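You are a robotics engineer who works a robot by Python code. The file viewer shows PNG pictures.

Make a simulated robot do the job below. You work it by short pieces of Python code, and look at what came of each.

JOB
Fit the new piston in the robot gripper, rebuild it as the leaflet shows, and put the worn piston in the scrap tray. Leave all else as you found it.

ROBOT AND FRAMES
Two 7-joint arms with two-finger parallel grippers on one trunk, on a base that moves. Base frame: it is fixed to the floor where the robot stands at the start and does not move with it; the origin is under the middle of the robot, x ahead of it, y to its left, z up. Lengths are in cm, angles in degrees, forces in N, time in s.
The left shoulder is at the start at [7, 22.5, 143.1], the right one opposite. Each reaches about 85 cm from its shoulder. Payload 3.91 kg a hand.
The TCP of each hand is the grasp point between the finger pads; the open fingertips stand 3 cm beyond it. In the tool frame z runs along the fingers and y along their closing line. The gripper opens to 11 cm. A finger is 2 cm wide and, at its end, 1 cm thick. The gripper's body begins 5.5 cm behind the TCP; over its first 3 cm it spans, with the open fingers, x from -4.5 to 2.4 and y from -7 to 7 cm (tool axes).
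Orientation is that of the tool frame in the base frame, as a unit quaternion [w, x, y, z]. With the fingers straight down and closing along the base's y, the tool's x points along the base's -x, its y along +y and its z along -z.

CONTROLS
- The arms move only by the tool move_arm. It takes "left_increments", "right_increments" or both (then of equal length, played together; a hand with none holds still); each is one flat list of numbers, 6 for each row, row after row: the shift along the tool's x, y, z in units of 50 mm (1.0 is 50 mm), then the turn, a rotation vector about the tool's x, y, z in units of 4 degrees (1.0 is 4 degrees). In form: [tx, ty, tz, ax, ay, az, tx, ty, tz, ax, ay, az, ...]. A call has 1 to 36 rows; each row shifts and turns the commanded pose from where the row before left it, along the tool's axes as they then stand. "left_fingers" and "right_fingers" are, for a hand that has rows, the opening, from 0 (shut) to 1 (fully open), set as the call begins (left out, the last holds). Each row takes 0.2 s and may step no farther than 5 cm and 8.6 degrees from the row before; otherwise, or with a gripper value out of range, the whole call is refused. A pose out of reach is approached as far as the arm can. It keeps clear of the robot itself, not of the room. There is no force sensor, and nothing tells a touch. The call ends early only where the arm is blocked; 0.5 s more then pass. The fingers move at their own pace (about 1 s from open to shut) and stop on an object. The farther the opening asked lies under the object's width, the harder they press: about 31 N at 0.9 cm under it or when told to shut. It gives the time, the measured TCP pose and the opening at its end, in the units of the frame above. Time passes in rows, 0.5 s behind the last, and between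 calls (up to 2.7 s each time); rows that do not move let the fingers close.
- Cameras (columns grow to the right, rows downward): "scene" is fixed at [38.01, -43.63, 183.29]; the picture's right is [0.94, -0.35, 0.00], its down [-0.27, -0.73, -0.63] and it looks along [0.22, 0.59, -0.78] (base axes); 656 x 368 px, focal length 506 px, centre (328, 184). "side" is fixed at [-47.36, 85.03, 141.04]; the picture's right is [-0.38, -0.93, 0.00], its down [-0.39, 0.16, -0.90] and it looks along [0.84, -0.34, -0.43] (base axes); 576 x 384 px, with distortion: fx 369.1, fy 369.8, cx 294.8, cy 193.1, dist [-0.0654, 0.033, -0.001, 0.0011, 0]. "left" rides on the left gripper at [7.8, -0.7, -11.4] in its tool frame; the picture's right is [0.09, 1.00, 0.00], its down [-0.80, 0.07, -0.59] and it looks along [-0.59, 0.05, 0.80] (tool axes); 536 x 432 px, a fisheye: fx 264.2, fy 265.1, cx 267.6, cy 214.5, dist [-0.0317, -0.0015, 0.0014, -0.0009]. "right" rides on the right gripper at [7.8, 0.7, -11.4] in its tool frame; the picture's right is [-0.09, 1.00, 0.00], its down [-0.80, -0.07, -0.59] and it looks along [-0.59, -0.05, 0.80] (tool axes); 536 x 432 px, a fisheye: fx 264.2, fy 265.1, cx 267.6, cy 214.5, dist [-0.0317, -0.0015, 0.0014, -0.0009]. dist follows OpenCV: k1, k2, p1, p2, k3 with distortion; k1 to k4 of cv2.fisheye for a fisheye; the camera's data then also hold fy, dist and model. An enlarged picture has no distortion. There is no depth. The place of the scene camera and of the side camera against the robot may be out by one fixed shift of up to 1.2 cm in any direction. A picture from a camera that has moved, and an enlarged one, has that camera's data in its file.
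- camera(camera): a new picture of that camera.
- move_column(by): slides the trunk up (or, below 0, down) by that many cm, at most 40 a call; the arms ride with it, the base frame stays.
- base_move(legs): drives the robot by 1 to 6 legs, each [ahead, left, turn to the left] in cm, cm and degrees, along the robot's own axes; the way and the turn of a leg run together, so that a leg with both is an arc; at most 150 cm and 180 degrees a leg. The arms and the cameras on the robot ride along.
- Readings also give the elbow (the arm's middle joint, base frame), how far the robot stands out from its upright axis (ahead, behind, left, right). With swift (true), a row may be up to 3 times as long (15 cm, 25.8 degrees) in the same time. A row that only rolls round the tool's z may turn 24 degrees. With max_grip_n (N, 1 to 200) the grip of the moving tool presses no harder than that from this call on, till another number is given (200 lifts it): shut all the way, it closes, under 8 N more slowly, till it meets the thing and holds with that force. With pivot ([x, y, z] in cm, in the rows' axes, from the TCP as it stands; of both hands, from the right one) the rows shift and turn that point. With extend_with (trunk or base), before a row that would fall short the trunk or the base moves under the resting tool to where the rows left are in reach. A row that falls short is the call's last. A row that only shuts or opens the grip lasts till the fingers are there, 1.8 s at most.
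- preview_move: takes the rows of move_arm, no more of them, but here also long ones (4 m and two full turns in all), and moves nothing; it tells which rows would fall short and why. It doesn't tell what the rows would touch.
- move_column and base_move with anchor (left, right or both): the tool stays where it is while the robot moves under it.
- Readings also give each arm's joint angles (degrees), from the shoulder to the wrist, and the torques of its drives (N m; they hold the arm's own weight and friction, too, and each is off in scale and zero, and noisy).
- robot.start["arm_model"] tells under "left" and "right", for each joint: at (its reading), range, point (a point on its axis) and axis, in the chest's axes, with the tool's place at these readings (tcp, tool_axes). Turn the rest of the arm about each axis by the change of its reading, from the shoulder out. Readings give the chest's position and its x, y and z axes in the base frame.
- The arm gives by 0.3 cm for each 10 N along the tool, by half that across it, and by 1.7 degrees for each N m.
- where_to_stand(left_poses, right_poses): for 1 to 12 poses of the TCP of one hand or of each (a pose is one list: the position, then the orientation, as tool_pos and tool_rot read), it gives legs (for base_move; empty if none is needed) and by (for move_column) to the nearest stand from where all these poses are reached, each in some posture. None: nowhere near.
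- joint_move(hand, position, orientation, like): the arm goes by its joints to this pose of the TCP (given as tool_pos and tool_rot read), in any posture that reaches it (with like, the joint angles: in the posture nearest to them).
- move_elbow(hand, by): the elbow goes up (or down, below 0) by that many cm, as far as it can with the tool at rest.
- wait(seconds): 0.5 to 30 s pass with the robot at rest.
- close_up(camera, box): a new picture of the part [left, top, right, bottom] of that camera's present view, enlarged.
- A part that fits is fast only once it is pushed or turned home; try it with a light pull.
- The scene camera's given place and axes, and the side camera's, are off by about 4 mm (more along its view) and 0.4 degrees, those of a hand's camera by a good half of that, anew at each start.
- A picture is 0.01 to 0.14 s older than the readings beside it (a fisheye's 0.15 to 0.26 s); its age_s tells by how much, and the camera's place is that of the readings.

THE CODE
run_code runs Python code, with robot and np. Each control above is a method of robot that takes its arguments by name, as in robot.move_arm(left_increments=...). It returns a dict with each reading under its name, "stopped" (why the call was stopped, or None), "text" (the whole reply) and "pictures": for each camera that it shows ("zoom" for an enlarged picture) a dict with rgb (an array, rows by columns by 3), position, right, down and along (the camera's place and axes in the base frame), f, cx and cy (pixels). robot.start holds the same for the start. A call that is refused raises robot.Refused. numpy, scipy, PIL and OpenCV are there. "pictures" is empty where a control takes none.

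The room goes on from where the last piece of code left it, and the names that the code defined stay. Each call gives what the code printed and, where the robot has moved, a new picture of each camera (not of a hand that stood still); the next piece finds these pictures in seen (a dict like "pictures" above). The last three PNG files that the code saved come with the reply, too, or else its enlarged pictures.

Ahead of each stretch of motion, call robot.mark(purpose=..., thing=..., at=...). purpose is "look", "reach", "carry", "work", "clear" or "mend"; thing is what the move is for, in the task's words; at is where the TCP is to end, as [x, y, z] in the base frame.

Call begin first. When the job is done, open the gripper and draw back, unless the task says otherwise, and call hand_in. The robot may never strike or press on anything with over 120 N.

Request:
begin()

```text
The code runs in /workdir/runs/start0.
t: 0.0
left_tool_pos: [23.38, 57.3, 112.99]
left_tool_rot: [-0.001, -0.001, 1.0, -0.001]
left_grip_width: 10.97
left_joint angles: [29.0, 122.3, -65.5, 110.7, -50.8, 15.7, 91.1]
left_joint torques: [1.17, 13.45, 5.78, -2.48, 0.04, -0.12, -0.02]
left_elbow: [0.74, 48.94, 156.09]
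right_tool_pos: [42.78, -36.13, 102.61]
right_tool_rot: [0.0, 0.0, 1.0, 0.001]
right_grip_width: 11.01
right_joint angles: [60.8, 68.0, -79.9, 96.9, -74.1, -12.6, 116.3]
right_joint torques: [11.74, 5.65, 7.0, 0.81, 0.0, 0.04, 0.04]
right_elbow: [18.62, -49.49, 136.97]
trunk travel left (down, up): [-92.6, 1.4]
robot x, y, heading: [0.18, 0.3, 0.1]
stands out: [48.9, 26.5, 64.3, 56.3]
chest position: [0.37, 0.09, 143.01]
chest axes: [[1.0, 0.0, -0.0025], [0.0, 1.0, -0.0006], [0.0025, 0.0006, 1.0]]
at 0 s; pictures: scene, right, left, side
```

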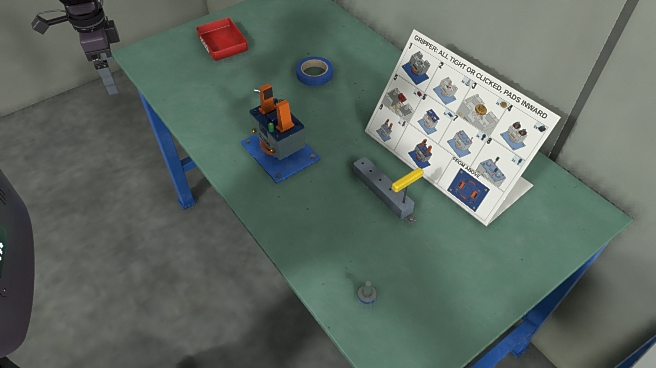

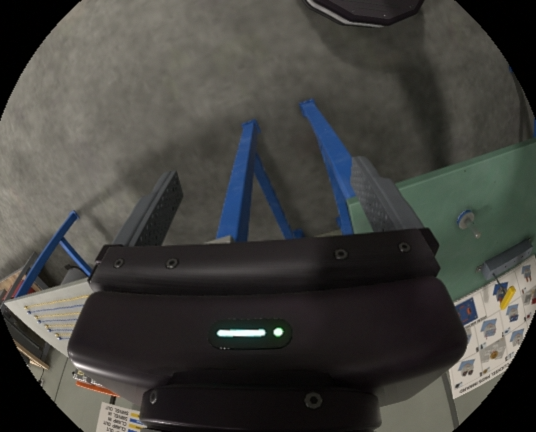

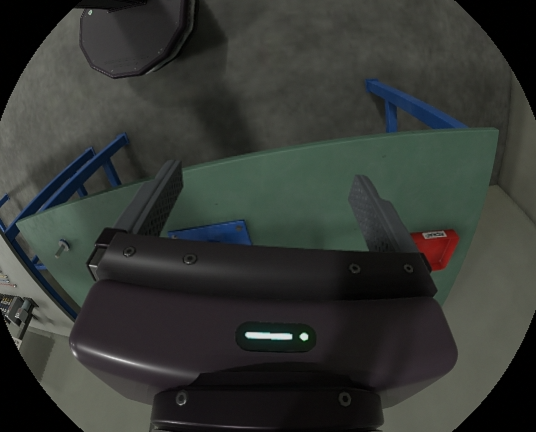

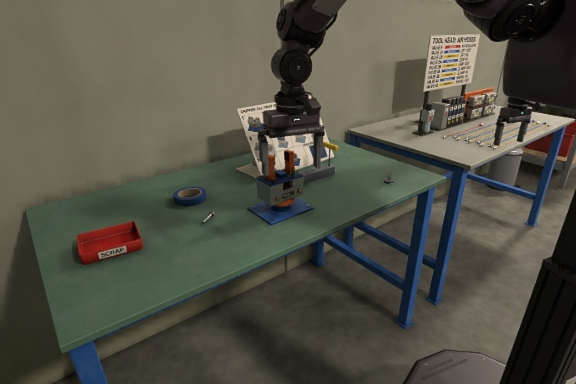

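```python
from PIL import Image
def save(p, name, scale=1):
    im = Image.fromarray(p['rgb'] if isinstance(p,dict) else p)
    if scale!=1: im = im.resize((int(im.width*scale), int(im.height*scale)), Image.LANCZOS)
    im.save(name)
r = robot.close_up(camera='scene', box=[360,20,570,230])
p = r['pictures']['zoom']
print({k:(v if k!='rgb' else v.shape) for k,v in p.items()})
save(p,'leaf.png')
print(r['text'])
print(robot.start.keys())
for k,v in robot.start['pictures'].items():
    print(k,{kk:(vv if kk!='rgb' else vv.shape) for kk,vv in v.items()})
print(robot.start['arm_model'])
```

```text
{'position': array([ 38.01, -43.63, 183.29]), 'right': array([ 0.9381, -0.3462,  0.    ]), 'down': array([-0.2688, -0.7283, -0.6304]), 'along': array([ 0.2183,  0.5914, -0.7763]), 'f': 885.9, 'cx': 87.9, 'cy': 287.4, 'age_s': 0.104, 'rgb': (368, 656, 3)}
1.75 times; it has an f, cx and cy of its own
dict_keys(['stopped', 'text', 't', 'left_tool_pos', 'left_tool_rot', 'left_grip_width', 'left_joint angles', 'left_joint torques', 'left_elbow', 'right_tool_pos', 'right_tool_rot', 'right_grip_width', 'right_joint angles', 'right_joint torques', 'right_elbow', 'trunk travel left (down, up)', 'robot x, y, heading', 'stands out', 'chest position', 'chest axes', 'pictures', 'arm_model'])
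scene {'position': array([ 38.01, -43.63, 183.29]), 'right': array([ 0.9381, -0.3462,  0.    ]), 'down': array([-0.2688, -0.7283, -0.6304]), 'along': array([ 0.2183,  0.5914, -0.7763]), 'f': 505.5, 'cx': 328.0, 'cy': 184.0, 'age_s': 0.104, 'rgb': (368, 656, 3)}
right {'position': array([ 35.06, -35.56, 113.85]), 'right': array([8.880e-02, 9.961e-01, 1.000e-04]), 'down': array([ 0.8015, -0.0715,  0.5937]), 'along': array([ 0.5914, -0.0526, -0.8046]), 'f': 264.2, 'cx': 267.6, 'cy': 214.5, 'fy': 265.1, 'dist': array([-0.0317, -0.0015,  0.0014, -0.0009]), 'model': 'fisheye', 'age_s': 0.195, 'rgb': (432, 536, 3)}
left {'position': array([ 15.62,  56.68, 124.53]), 'right': array([-0.0897,  0.996 , -0.0018]), 'down': array([0.8011, 0.0732, 0.594 ]), 'along': array([ 0.5917,  0.0519, -0.8045]), 'f': 264.2, 'cx': 267.6, 'cy': 214.5, 'fy': 265.1, 'dist': array([-0.0317, -0.0015,  0.0014, -0.0009]), 'model': 'fisheye', 'age_s': 0.192, 'rgb': (432, 536, 3)}
side {'position': array([-47.36,  85.03, 141.04]), 'right': array([-0.3762, -0.9266,  0.    ]), 'down': array([-0.3949,  0.1603, -0.9046]), 'along': array([ 0.8382, -0.3403, -0.4262]), 'f': 369.1, 'cx': 294.8, 'cy': 193.1, 'fy': 369.8, 'dist': array([-0.0654,  0.033 , -0.001 ,  0.0011,  0.    ]), 'model': 'radial', 'age_s': 0.079, 'rgb': (384, 576, 3)}
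{'left': {'at': [28.99, 122.32, -65.52, 110.75, -50.84, 15.68, 91.1], 'range': [[-66.0, 170.0], [-23.0, 147.0], [-147.0, 147.0], [2.0, 144.0], [-84.0, 84.0], [-115.0, 115.0], [-172.0, 172.0]], 'point': [[6.64, 15.42, 0.04], [6.64, 22.42, 0.05], [4.3, 30.02, 4.26], [0.31, 48.74, 13.13], [22.6, 55.11, -3.57], [22.67, 57.14, -10.79], [22.69, 57.14, -16.29]], 'axis': [[0.0, -1.0, -0.0006], [0.8735, -0.0003, 0.4869], [0.2603, -0.8448, -0.4674], [-0.6244, 0.222, -0.7489], [-0.0175, -0.9625, -0.2707], [-0.9998, 0.0193, -0.0039], [-0.0039, -0.0005, 1.0]], 'slides': [False, False, False, False, False, False, False], 'tcp': [22.74, 57.14, -29.79], 'tool_axes': [[-1.0, 0.0, -0.0039], [0.0, 1.0, 0.0005], [0.0039, 0.0005, -1.0]]}, 'right': {'at': [60.8, 67.95, -79.86, 96.93, -74.05, -12.56, 116.26], 'range': [[-66.0, 170.0], [-23.0, 147.0], [-147.0, 147.0], [2.0, 144.0], [-84.0, 84.0], [-115.0, 115.0], [-172.0, 172.0]], 'point': [[6.64, -15.58, 0.03], [6.64, -22.58, 0.02], [9.6, -30.92, -1.62], [18.26, -49.64, -6.04], [42.98, -37.75, -14.02], [42.28, -36.28, -21.34], [42.3, -36.28, -26.84]], 'axis': [[0.0, -1.0, -0.0006], [-0.4856, 0.0005, -0.8742], [0.3282, -0.9268, -0.1828], [0.3354, -0.0666, 0.9397], [0.4323, -0.8754, -0.2164], [0.897, 0.4421, 0.0036], [0.0037, 0.0006, -1.0]], 'slides': [False, False, False, False, False, False, False], 'tcp': [42.35, -36.27, -40.34], 'tool_axes': [[-1.0, 0.0005, -0.0037], [0.0005, 1.0, 0.0006], [0.0037, 0.0006, -1.0]]}}
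at 0 s; pictures: leaf.png
```

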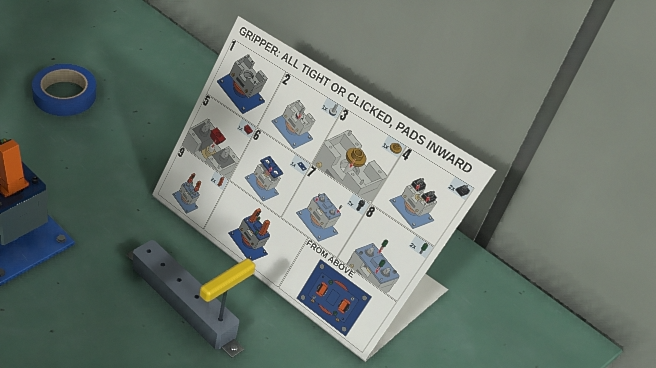

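```python
def zoom(cam, box, name=None, scale=1):
    r = robot.close_up(camera=cam, box=box)
    p = r['pictures']['zoom']
    if name: save(p,name,scale)
    return p
z1=zoom('scene',[385,35,494,96],'a.png',2)
z2=zoom('scene',[450,75,559,136],'b.png',2)
z3=zoom('scene',[360,80,469,141],'c.png',2)
```

```text
at 0 s; pictures: a.png, b.png, c.png
```

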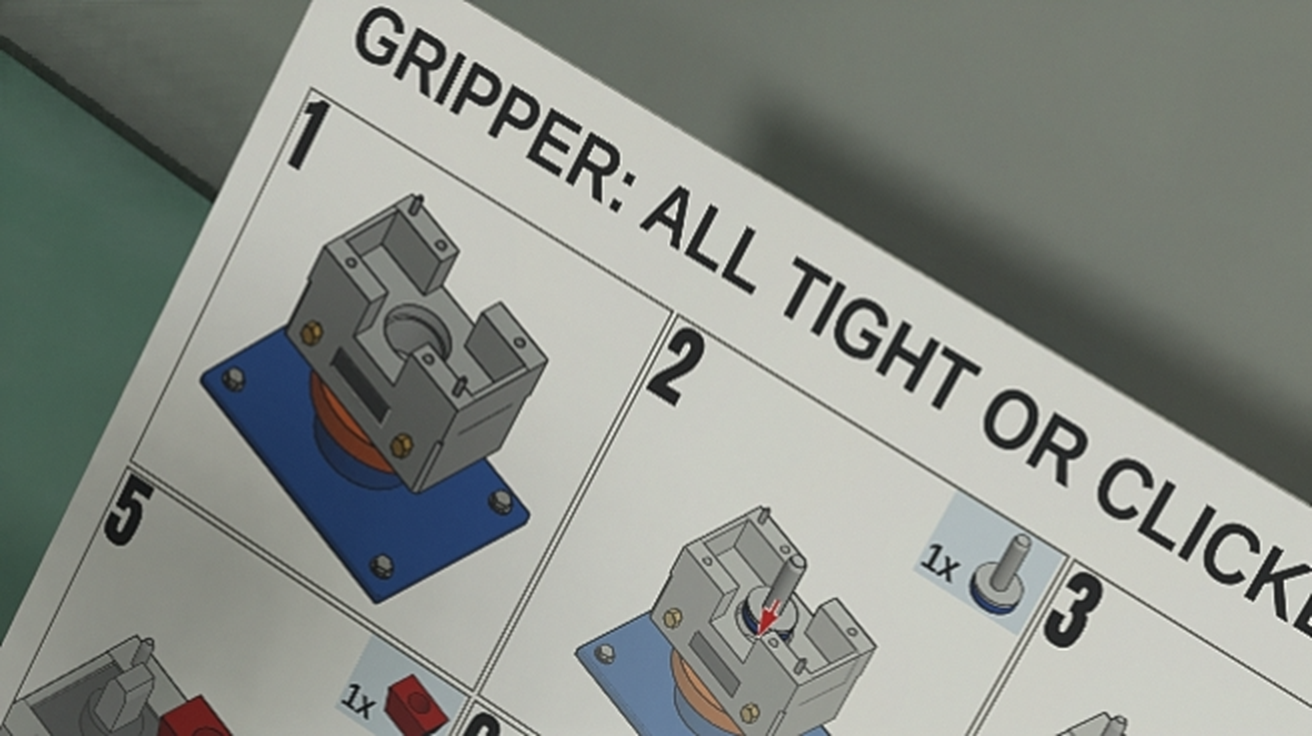

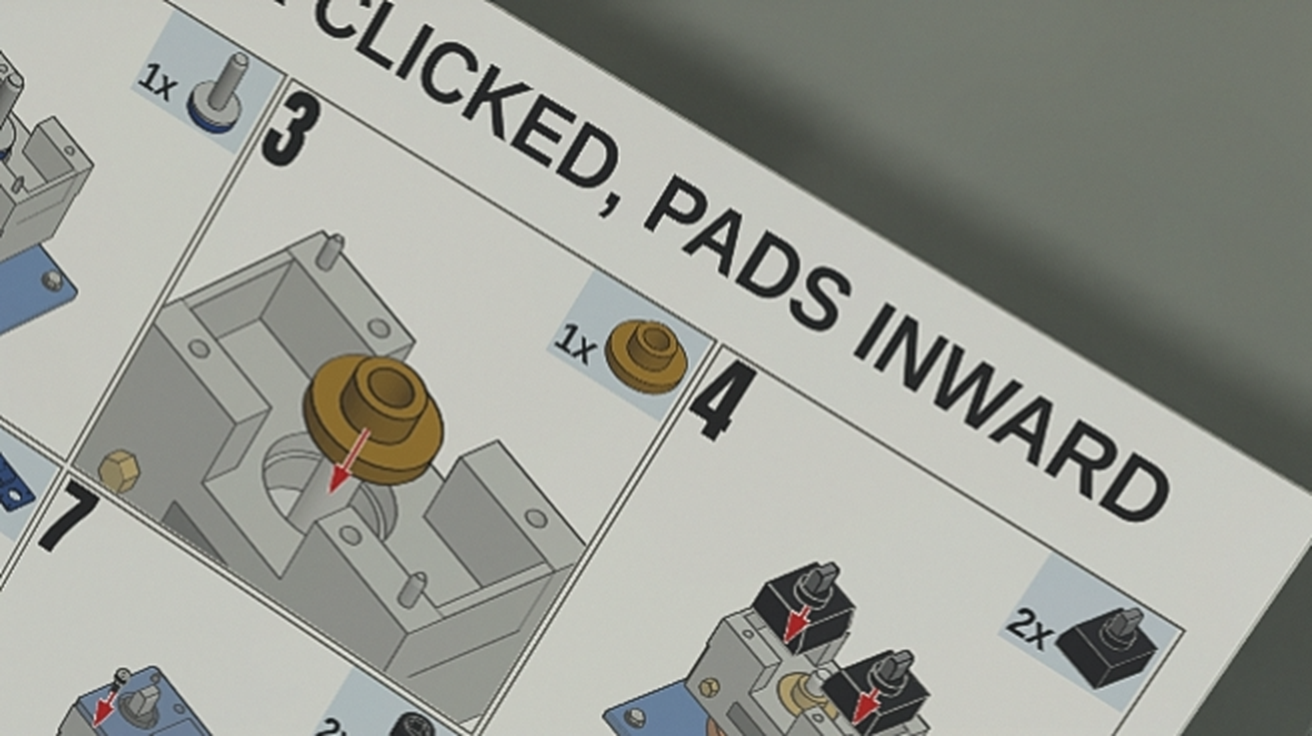

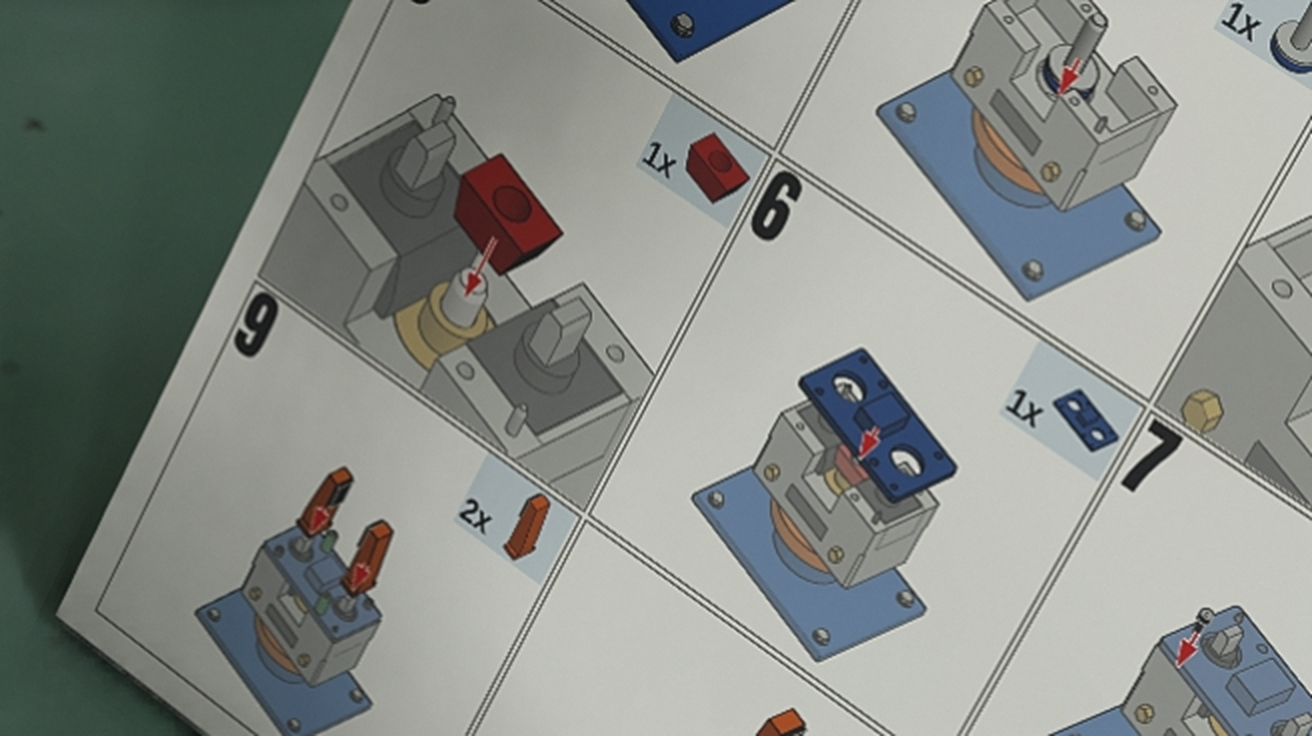

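```python
z4=zoom('scene',[430,110,539,171],'a.png',2)
z5=zoom('scene',[400,140,509,201],'b.png',2)
z6=zoom('scene',[420,165,529,226],'c.png',2)
```

```text
at 0 s; pictures: a.png, b.png, c.png
```

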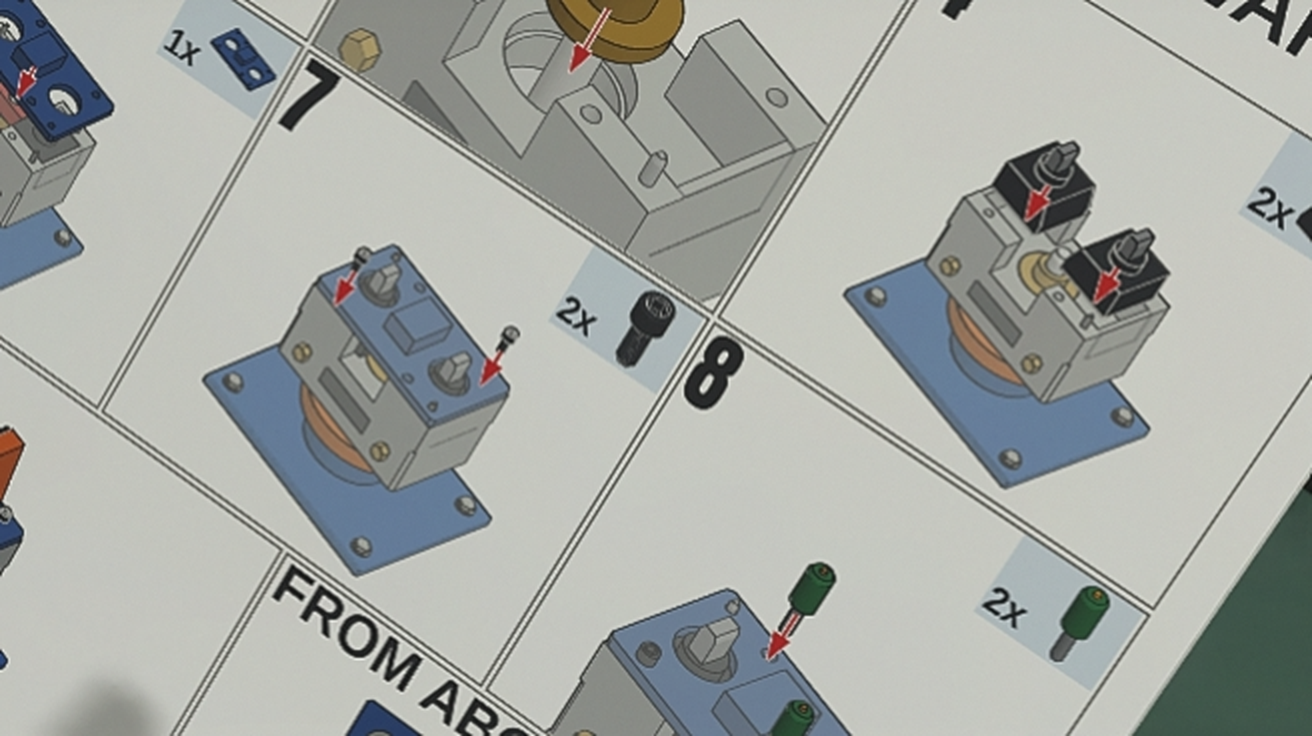

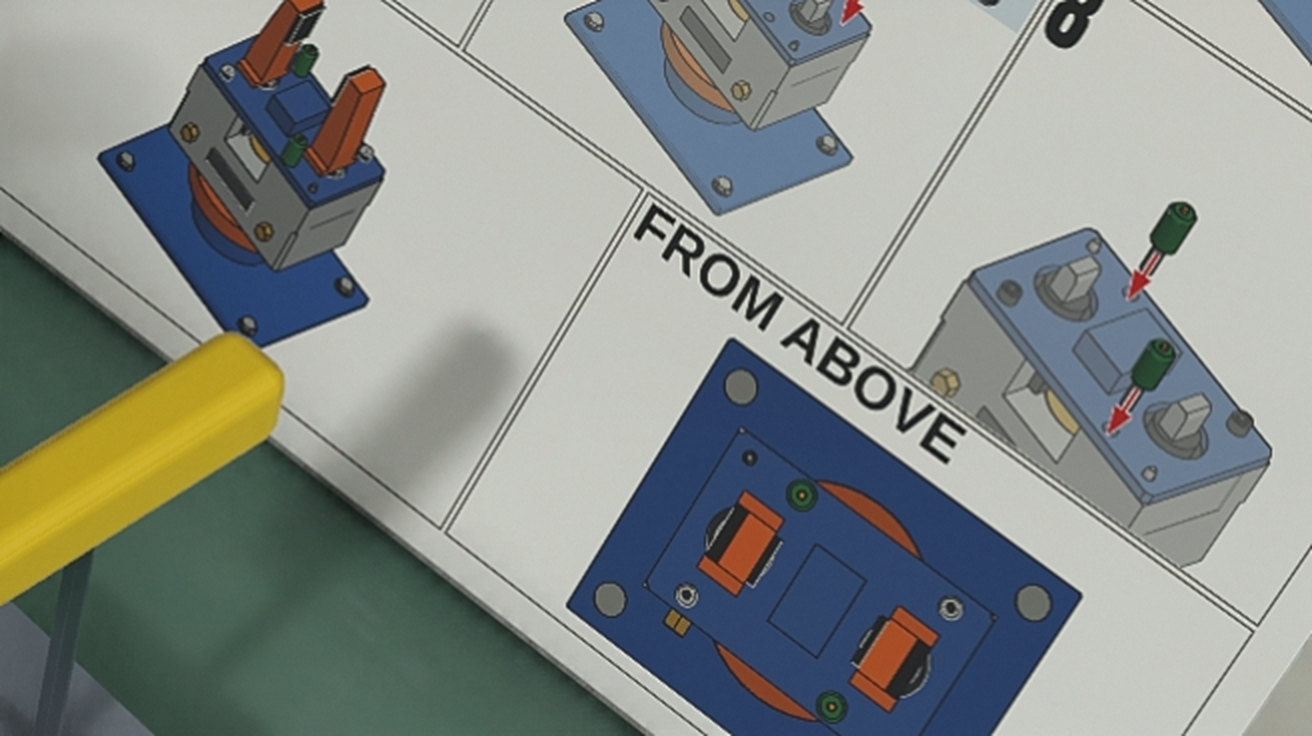

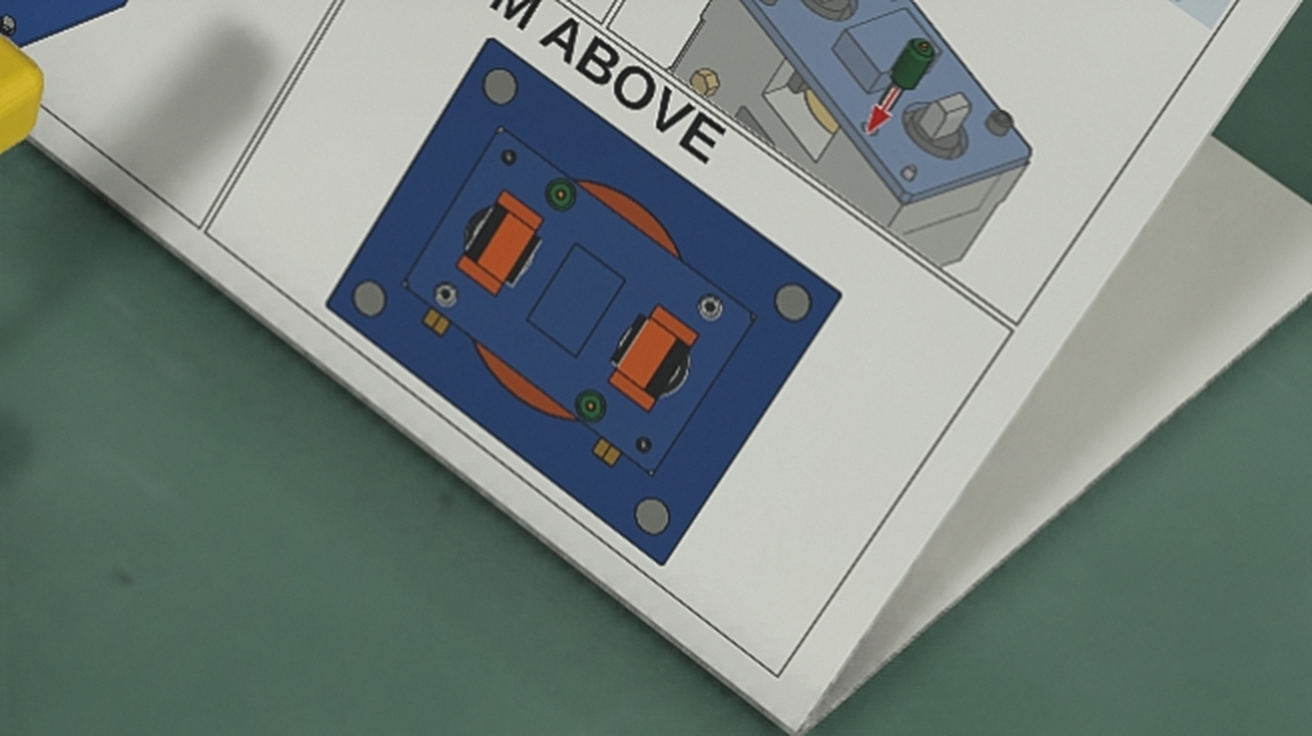

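```python
g1=zoom('scene',[225,78,334,139],'a.png',2)
g2=zoom('scene',[225,120,334,181],'b.png',2)
g3=zoom('side',[230,145,326,225],'c.png',2)
```

```text
at 0 s; pictures: a.png, b.png, c.png
```

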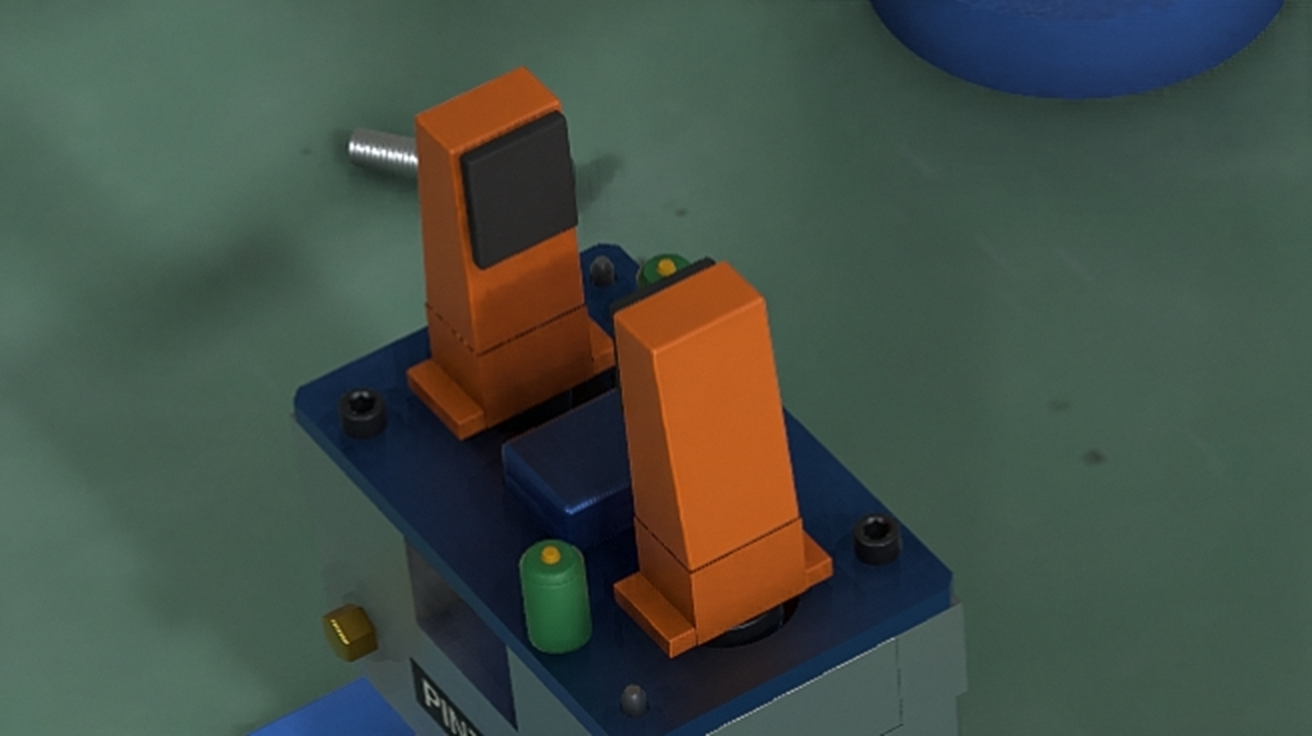

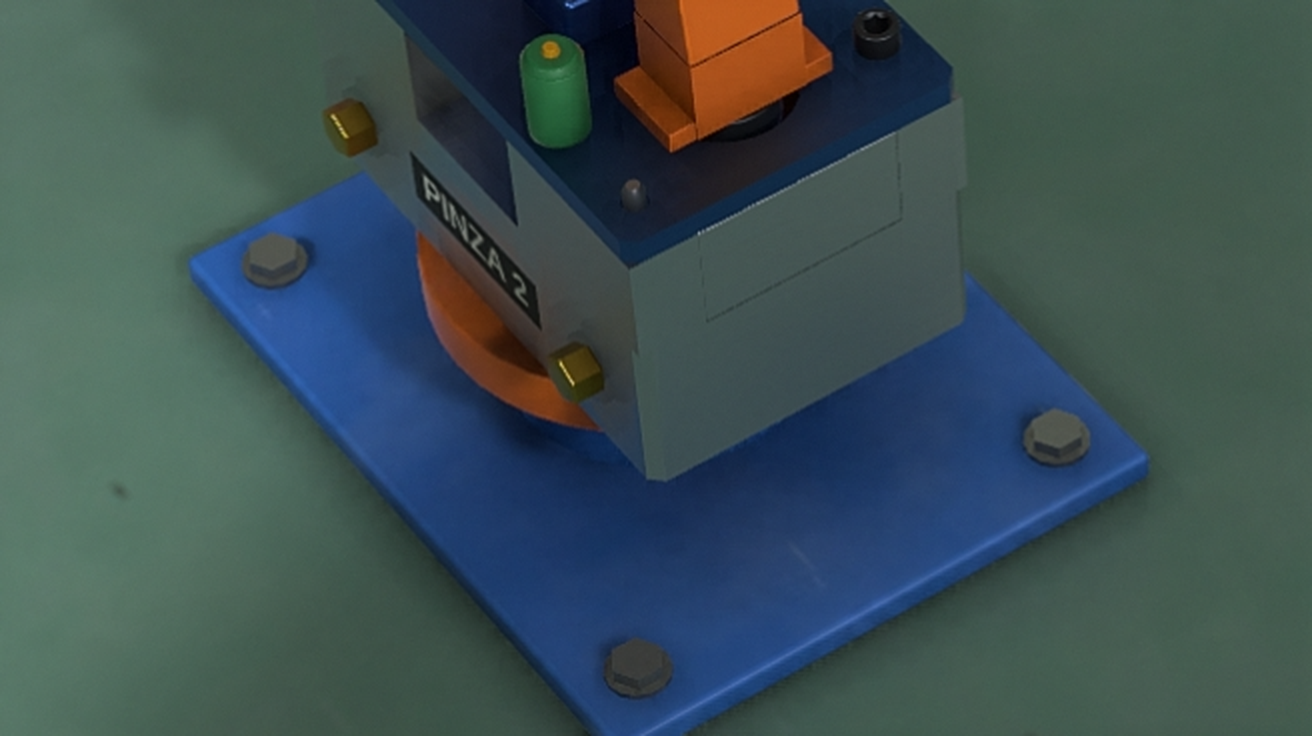

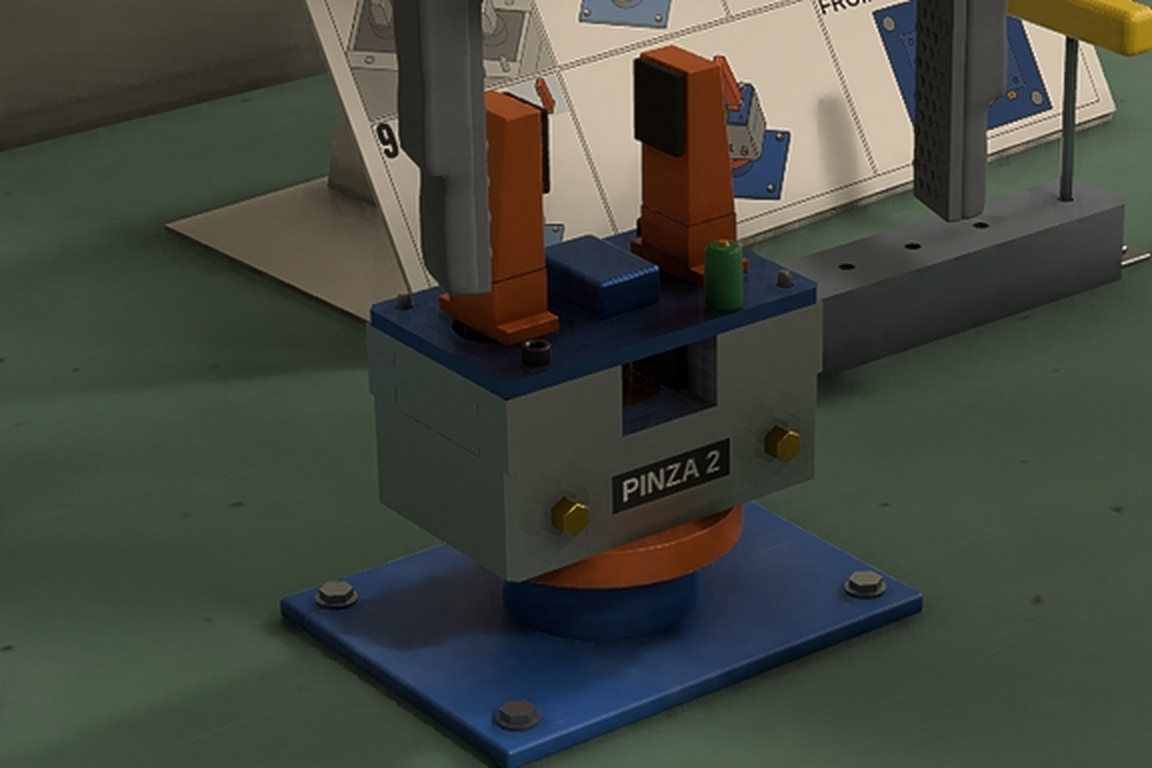

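```python
k1=zoom('scene',[335,152,444,228],'a.png',2)
k2=zoom('scene',[315,262,424,323],'b.png',2)
k3=zoom('side',[290,130,410,210],'c.png',2)
```

```text
at 0 s; pictures: a.png, b.png, c.png
```

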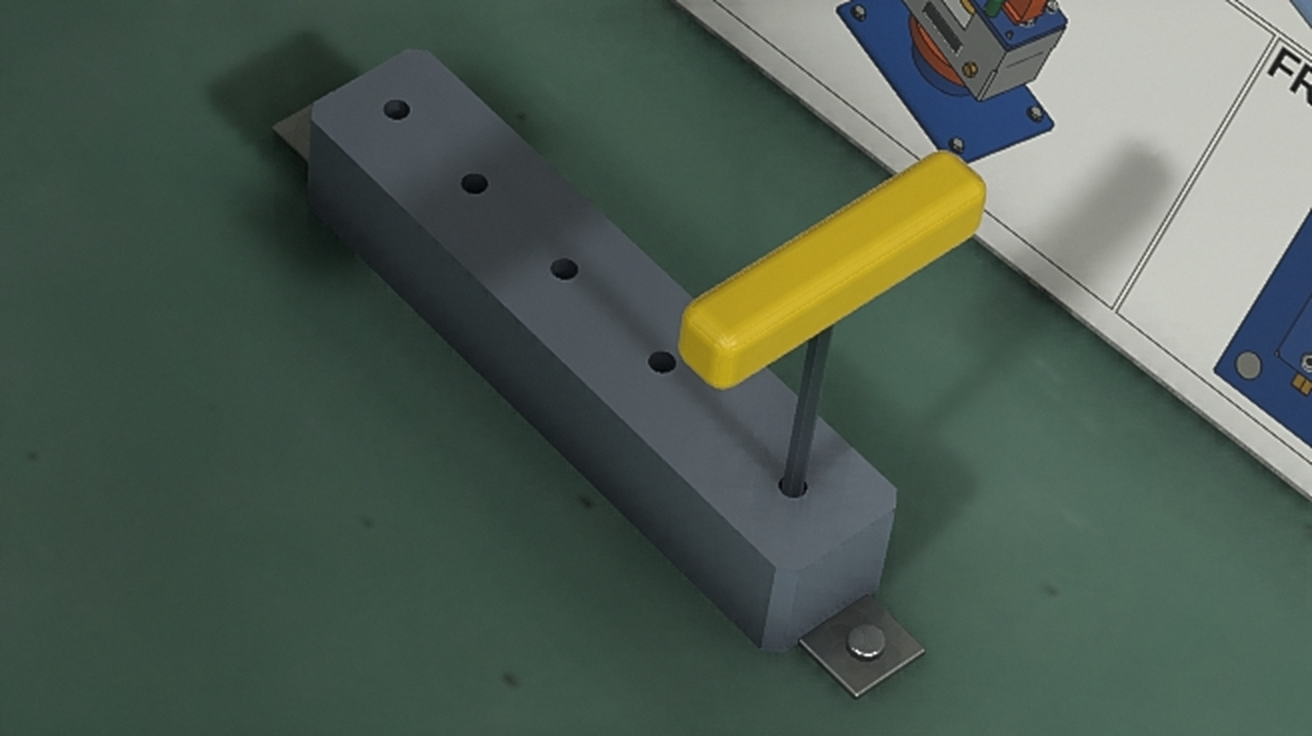

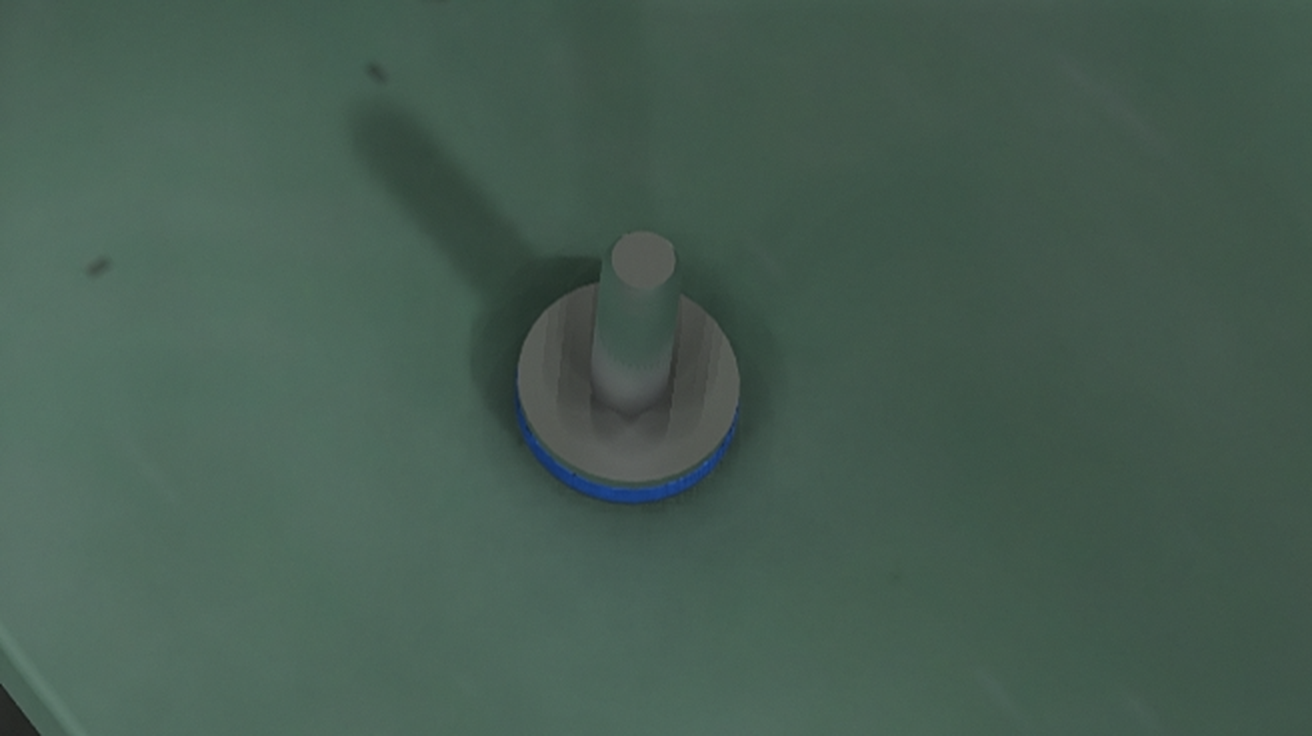

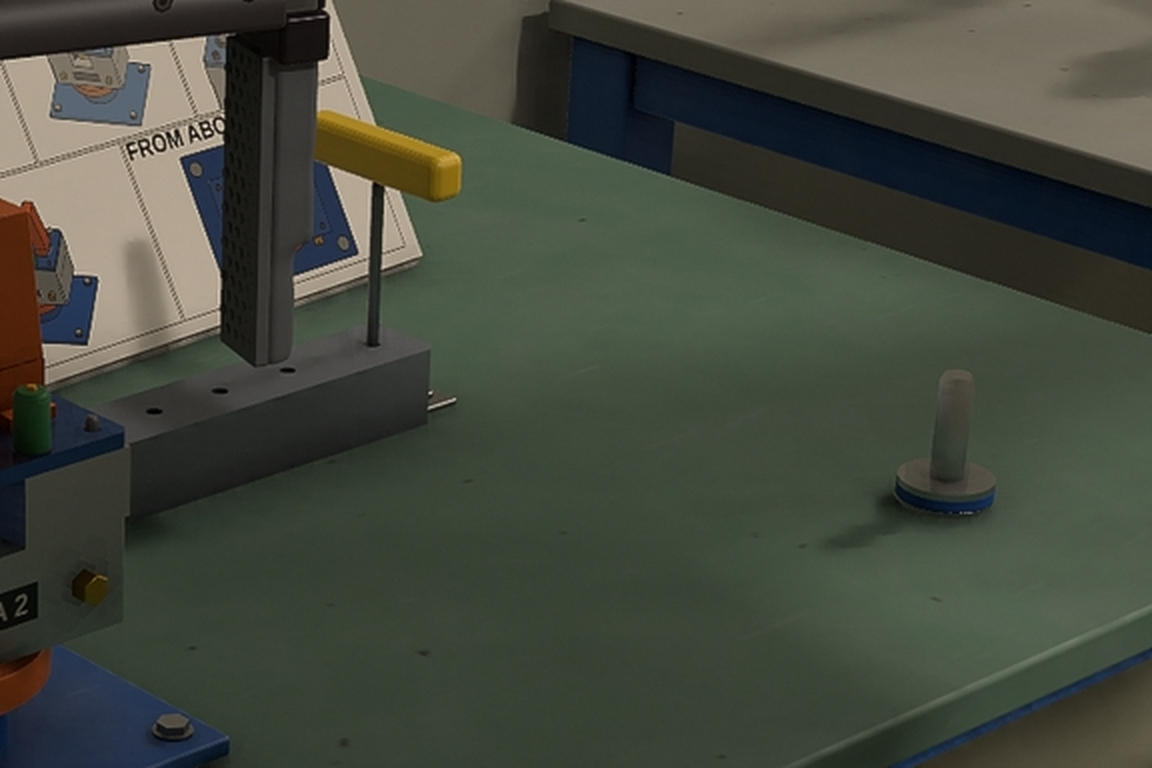

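```python
import cv2
from scipy.spatial.transform import Rotation as Rot
np.set_printoptions(precision=2, suppress=True, linewidth=160)
def camR(p): return np.array([p['right'],p['down'],p['along']],float)
def ray(p,u,v):
    f=p['f']; fy=p.get('fy',f)
    if p.get('model')=='fisheye':
        K=np.array([[f,0,p['cx']],[0,fy,p['cy']],[0,0,1]])
        x,y=cv2.fisheye.undistortPoints(np.array([[[u,v]]],float),K,np.array(p['dist'],float))[0,0]
    elif p.get('model')=='radial':
        K=np.array([[f,0,p['cx']],[0,fy,p['cy']],[0,0,1]])
        x,y=cv2.undistortPoints(np.array([[[u,v]]],float),K,np.array(p['dist'],float))[0,0]
    else:
        x,y=(u-p['cx'])/f,(v-p['cy'])/fy
    d=camR(p).T@np.array([x,y,1.]); return np.array(p['position'],float), d/np.linalg.norm(d)
def proj(p,X):
    X=np.atleast_2d(np.array(X,float)); c=(X-p['position'])@camR(p).T
    f=p['f']; fy=p.get('fy',f); K=np.array([[f,0,p['cx']],[0,fy,p['cy']],[0,0,1]])
    if p.get('model')=='fisheye':
        o=cv2.fisheye.projectPoints(c[None],np.zeros(3),np.zeros(3),K,np.array(p['dist'],float))[0][0]
    elif p.get('model')=='radial':
        o=cv2.projectPoints(c,np.zeros(3),np.zeros(3),K,np.array(p['dist'],float))[0][:,0]
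    else:
        o=np.c_[c[:,0]/c[:,2]*f+p['cx'],c[:,1]/c[:,2]*fy+p['cy']]
    return o
def tri(obs):
    A=np.zeros((3,3));b=np.zeros(3);rs=[]
    for p,u,v in obs:
        o,d=ray(p,u,v);M=np.eye(3)-np.outer(d,d);A+=M;b+=M@o;rs.append((o,M))
    X=np.linalg.solve(A,b)
    return X,[round(float(np.linalg.norm(M@(X-o))),2) for o,M in rs]
def onz(p,u,v,z):
    o,d=ray(p,u,v); return o+d*(z-o[2])/d[2]
for n,a,b in [('screwA',(g1,363,402),(g3,537,346)),('green1',(g1,550,553),(g3,725,242)),('pin1',(g1,633,690),(g3,785,273)),('pin2',(g1,602,262),(g3,403,297)),
  ('boltFL',(g2,274,252),(g3,517,709)),('boltFR',(g2,638,657),(g3,866,579)),('brassL',(g2,340,635-507),(g3,573,518)),('brassR',(g2,566,375),(g3,786,444)),
  ('plateFL',(g2,190,263),(g3,509,757)),('hole4',(k1,661,362),(k3,288,370)),('hole3',(k1,564,269),(k3,220,391)),('hole2',(k1,474,183),(k3,154,411)),('keyhole',(k1,793,487),(k3,374,344)),
  ('pistontop',(k2,643,260),(k3,957,374)),('fingerR corner',(g1,616,315),(g3,683,71))]:
    print(n,*tri([(a[0],a[1]/2,a[2]/2),(b[0],b[1]/2,b[2]/2)]))
```

```text
screwA [53.4  51.44 95.52] [0.33, 0.33]
green1 [55.47 43.98 97.26] [0.31, 0.31]
pin1 [56.3  41.46 95.44] [0.32, 0.32]
pin2 [59.41 54.12 95.34] [0.31, 0.31]
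boltFL [50.51 53.45 83.9 ] [0.33, 0.33]
boltFR [54.71 39.   83.99] [0.39, 0.39]
brassL [52.04 50.81 89.77] [0.33, 0.33]
brassR [54.58 42.1  89.82] [0.31, 0.31]
plateFL [48.7  54.38 83.26] [0.35, 0.35]
hole4 [78.64 23.01 86.37] [0.34, 0.34]
hole3 [77.6  26.67 86.34] [0.34, 0.34]
hole2 [76.59 30.14 86.35] [0.33, 0.33]
keyhole [80.02 18.25 86.4 ] [0.37, 0.37]
pistontop [63.06  0.36 88.47] [0.34, 0.34]
fingerR corner [ 57.51  44.57 102.63] [0.19, 0.19]
at 0 s; pictures: none, as the robot has not moved
```

```python
S0=robot.start['pictures']['scene']; D0=robot.start['pictures']['side']
zt=82.8
for n,uv in dict(c_left=(111,52),edge=(352,366),c_right=(632,219),back=(335,0),tray=(222,42),tape=(314,73),bolt=(257,91),leafL=(365,131),leafR=(487,225)).items():
    print(n,onz(S0,*uv,zt))
for n,uv in dict(c_left=(60,347),c_right=(446,178),backleft=(27,209),tray=(111,250),tape=(190,199),bolt=(208,218)).items():
    print('side',n,onz(D0,*uv,zt))
# rectified leaflet top view
im=z6['rgb']
src=np.float32([[490,37],[842,295],[663,567],[327,305]])/2
W,H=1000,780
Hm=cv2.getPerspectiveTransform(src,np.float32([[50,50],[W+50,50],[W+50,H+50],[50,H+50]]))
save(cv2.warpPerspective(im,Hm,(W+100,H+100),flags=cv2.INTER_CUBIC),'a.png')
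t1=zoom('scene',[165,10,275,72],'b.png',1)
t2=zoom('side',[60,180,230,280],'c.png',1)
```

```text
c_left [ 19.25 109.19  82.8 ]
edge [ 54.64 -12.3   82.8 ]
c_right [131.62  -2.85  82.8 ]
back [ 98.49 112.88  82.8 ]
tray [ 54.29 102.03  82.8 ]
tape [77.61 76.24 82.8 ]
bolt [58.71 74.16 82.8 ]
leafL [82.6  47.27 82.8 ]
leafR [97.71  7.8  82.8 ]
side c_left [ 18.07 109.11  82.8 ]
side c_right [ 57.26 -24.22  82.8 ]
side backleft [ 90.09 129.84  82.8 ]
side tray [ 51.78 100.88  82.8 ]
side tape [76.75 75.38 82.8 ]
side bolt [60.22 71.83 82.8 ]
at 0 s; pictures: a.png, b.png, c.png
```

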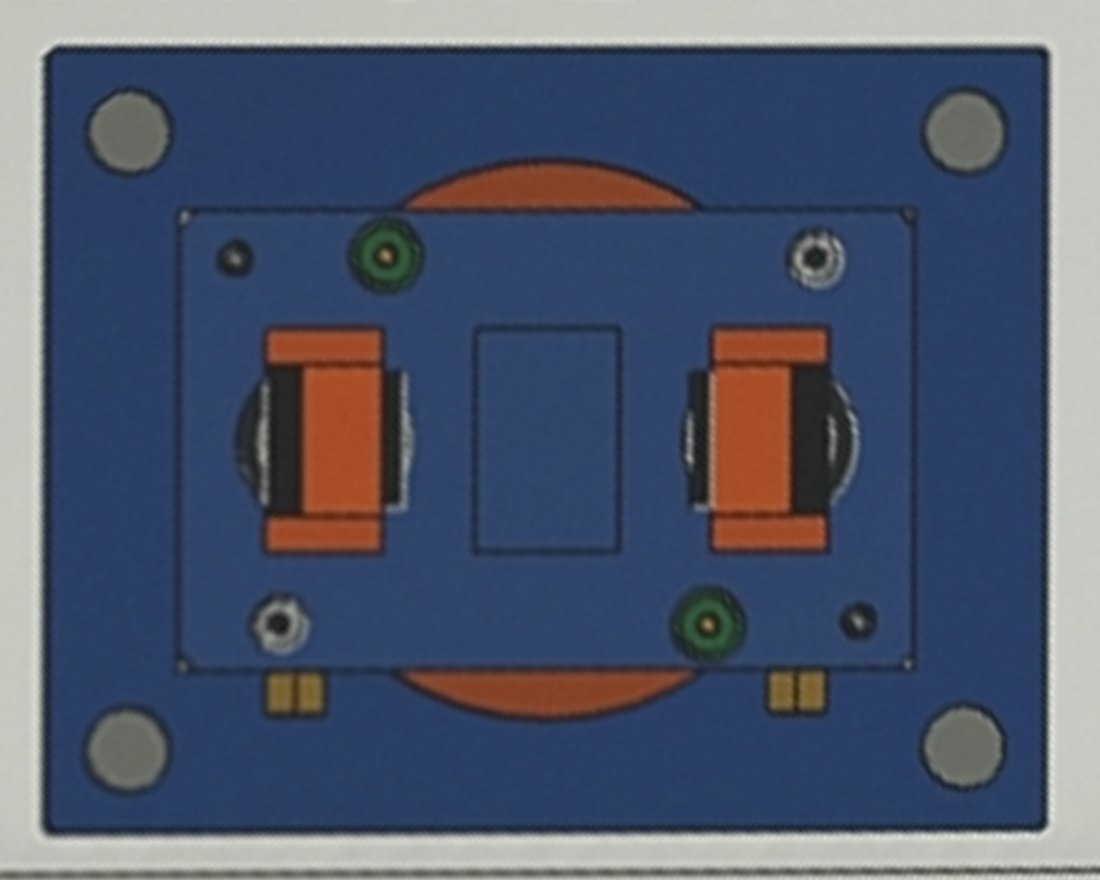

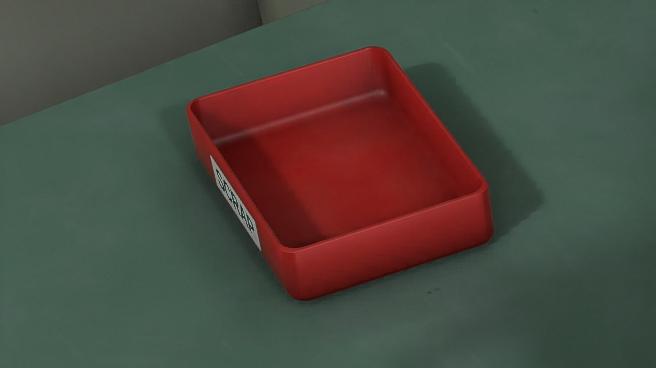

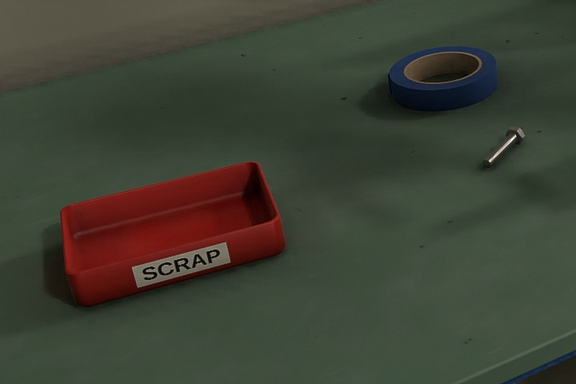

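```python
from scipy.optimize import least_squares
AM=robot.start['arm_model']
def fk(q,hand='left'):
    m=AM[hand]; R=np.eye(3); t=np.zeros(3); pts=[]
    for i in range(7):
        a=np.array(m['axis'][i],float); a/=np.linalg.norm(a); p=np.array(m['point'][i],float)
        pts.append(R@p+t)
        Ri=Rot.from_rotvec(a*np.radians(q[i]-m['at'][i])).as_matrix()
        t=t+R@(p-Ri@p); R=R@Ri
    return R@np.array(m['tcp'])+t, R@np.array(m['tool_axes']).T, pts
def Rz(a): return Rot.from_euler('z',a,degrees=True).as_matrix()
RD=np.array([[-1,0,0],[0,1,0],[0,0,-1.]])
def down(yaw): return Rz(yaw)@RD
def quat(R):
    x,y,z,w=Rot.from_matrix(R).as_quat(); return [float(w),float(x),float(y),float(z)]
def qR(q): return Rot.from_quat([q[1],q[2],q[3],q[0]]).as_matrix()
def ik(P,R,base,hz,q0=None,hand='left'):
    B=Rz(base[2]); p=B.T@(np.array(P)-[base[0],base[1],hz]); Rr=B.T@R
    rg=np.array(AM[hand]['range']); mid=rg.mean(1); half=(rg[:,1]-rg[:,0])/2
    def res(q):
        a,b,_=fk(q,hand); return np.r_[a-p,30*Rot.from_matrix(b.T@Rr).as_rotvec(),0.05*((q-mid)/half)**3]
    s=least_squares(res,q0 if q0 is not None else AM[hand]['at'],bounds=(rg[:,0],rg[:,1]))
    return s.x,np.linalg.norm(s.fun[:6]), (half-abs(s.x-mid))[:6].min()
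print('key corners', tri([(k1,708/2,345/2),(k3,448/2,176/2)]), onz(k1,960/2,175/2,97.0), onz(k1,712/2,325/2,97.0))
print(np.linalg.norm(np.diff(np.array(AM['left']['point']),axis=0),axis=1))
T=dict(fix_lo=[57.85,47.8,93],fix_hi=[57.85,47.8,114],key=[80,18.3,99],keyhi=[80,18.3,112],hole=[78.6,23,89.6],pist=[63,0.4,88],pisthi=[63,0.4,100],tray=[53,98,90],trayhi=[53,98,98],lay=[55,25,86])
for base,hz in [((20,25,-20),135),((22,22,0),135),((22,22,-10),130),((18,22,-10),130),((18,20,-20),130),((18,20,-20),125),((24,26,-10),130)]:
    print(base,hz,{k:(round(e,1),int(m)) for k,v in T.items() for q,e,m in [ik(v,down(-74),base,hz)]})
```

```text
key corners (array([76.21, 17.11, 95.03]), [0.35, 0.35]) [83.27 18.66 97.  ] [75.97 16.58 97.  ]
[ 7.    9.   21.1  28.57  7.5   5.5 ]
(20, 25, -20) 135 {'fix_lo': (np.float64(0.0), 20), 'fix_hi': (np.float64(0.0), 0), 'key': (np.float64(0.0), 17), 'keyhi': (np.float64(0.0), 16), 'hole': (np.float64(0.0), 19), 'pist': (np.float64(0.0), 8), 'pisthi': (np.float64(0.0), 13), 'tray': (np.float64(0.0), 39), 'trayhi': (np.float64(0.0), 43), 'lay': (np.float64(0.0), 20)}
(22, 22, 0) 135 {'fix_lo': (np.float64(0.0), 17), 'fix_hi': (np.float64(0.0), 11), 'key': (np.float64(0.0), 5), 'keyhi': (np.float64(0.0), 9), 'hole': (np.float64(0.0), 14), 'pist': (np.float64(2.2), 0), 'pisthi': (np.float64(2.3), 0), 'tray': (np.float64(4.4), 0), 'trayhi': (np.float64(0.0), 0), 'lay': (np.float64(0.0), 21)}
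(22, 22, -10) 130 {'fix_lo': (np.float64(0.0), 11), 'fix_hi': (np.float64(0.0), 4), 'key': (np.float64(0.0), 17), 'keyhi': (np.float64(0.0), 17), 'hole': (np.float64(0.0), 18), 'pist': (np.float64(0.0), 0), 'pisthi': (np.float64(0.0), 5), 'tray': (np.float64(0.0), 4), 'trayhi': (np.float64(0.0), 43), 'lay': (np.float64(0.0), 19)}
(18, 22, -10) 130 {'fix_lo': (np.float64(0.0), 11), 'fix_hi': (np.float64(0.0), 12), 'key': (np.float64(0.0), 16), 'keyhi': (np.float64(0.0), 11), 'hole': (np.float64(0.0), 17), 'pist': (np.float64(0.0), 1), 'pisthi': (np.float64(0.0), 3), 'tray': (np.float64(1.2), 0), 'trayhi': (np.float64(0.0), 26), 'lay': (np.float64(0.0), 19)}
(18, 20, -20) 130 {'fix_lo': (np.float64(0.0), 17), 'fix_hi': (np.float64(0.0), 7), 'key': (np.float64(0.0), 16), 'keyhi': (np.float64(0.0), 14), 'hole': (np.float64(0.0), 18), 'pist': (np.float64(0.0), 17), 'pisthi': (np.float64(0.0), 18), 'tray': (np.float64(0.1), 5), 'trayhi': (np.float64(0.0), 31), 'lay': (np.float64(0.0), 18)}
(18, 20, -20) 125 {'fix_lo': (np.float64(0.0), 12), 'fix_hi': (np.float64(0.0), 10), 'key': (np.float64(0.0), 15), 'keyhi': (np.float64(0.0), 10), 'hole': (np.float64(0.0), 17), 'pist': (np.float64(0.0), 17), 'pisthi': (np.float64(0.0), 18), 'tray': (np.float64(0.0), 27), 'trayhi': (np.float64(0.0), 34), 'lay': (np.float64(0.0), 16)}
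(24, 26, -10) 130 {'fix_lo': (np.float64(0.0), 11), 'fix_hi': (np.float64(0.0), 0), 'key': (np.float64(0.0), 17), 'keyhi': (np.float64(0.0), 17), 'hole': (np.float64(0.0), 18), 'pist': (np.float64(1.0), 0), 'pisthi': (np.float64(0.3), 0), 'tray': (np.float64(0.0), 47), 'trayhi': (np.float64(0.0), 35), 'lay': (np.float64(0.0), 19)}
at 0 s; pictures: none, as the robot has not moved
```

```python
print(tri([(S0,533,344),(D0,348,130)]))
for z in (83,86,90): print(z,onz(D0,463,168,z),onz(D0,348,130,z))
for base,hz in [((18,20,-20),133),((18,20,-20),136),((20,21,-20),133)]:
    print(base,hz,{k:(round(float(e),1),int(m)) for k,v in T.items() for q,e,m in [ik(v,down(-74),base,hz)]})
print(robot.where_to_stand(left_poses=[list(map(float,v))+quat(down(-74)) for v in T.values()])['text'])
```

```text
(array([ 97.81, -12.55,  87.37]), [11.75, 11.75])
83 [ 62.88 -38.96  83.  ] [134.65 -22.19  83.  ]
86 [ 57.18 -32.55  86.  ] [125.24 -16.65  86.  ]
90 [ 49.58 -24.    90.  ] [112.7   -9.26  90.  ]
(18, 20, -20) 133 {'fix_lo': (0.0, 21), 'fix_hi': (0.0, 7), 'key': (0.0, 16), 'keyhi': (0.0, 14), 'hole': (0.0, 19), 'pist': (0.0, 11), 'pisthi': (0.0, 18), 'tray': (1.0, 5), 'trayhi': (0.0, 27), 'lay': (0.0, 20)}
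(18, 20, -20) 136 {'fix_lo': (0.0, 26), 'fix_hi': (0.0, 7), 'key': (0.0, 17), 'keyhi': (0.0, 15), 'hole': (0.0, 20), 'pist': (0.0, 13), 'pisthi': (0.0, 17), 'tray': (2.0, 5), 'trayhi': (0.0, 18), 'lay': (0.0, 21)}
(20, 21, -20) 133 {'fix_lo': (0.0, 18), 'fix_hi': (0.0, 2), 'key': (0.0, 17), 'keyhi': (0.0, 15), 'hole': (0.0, 19), 'pist': (0.0, 11), 'pisthi': (0.0, 18), 'tray': (0.0, 16), 'trayhi': (0.0, 38), 'lay': (0.0, 19)}
legs: [[22.5, 22.5, 0.0], [0.0, 0.0, -15.0]]
by: -20.0
at 0 s; pictures: scene, side
```

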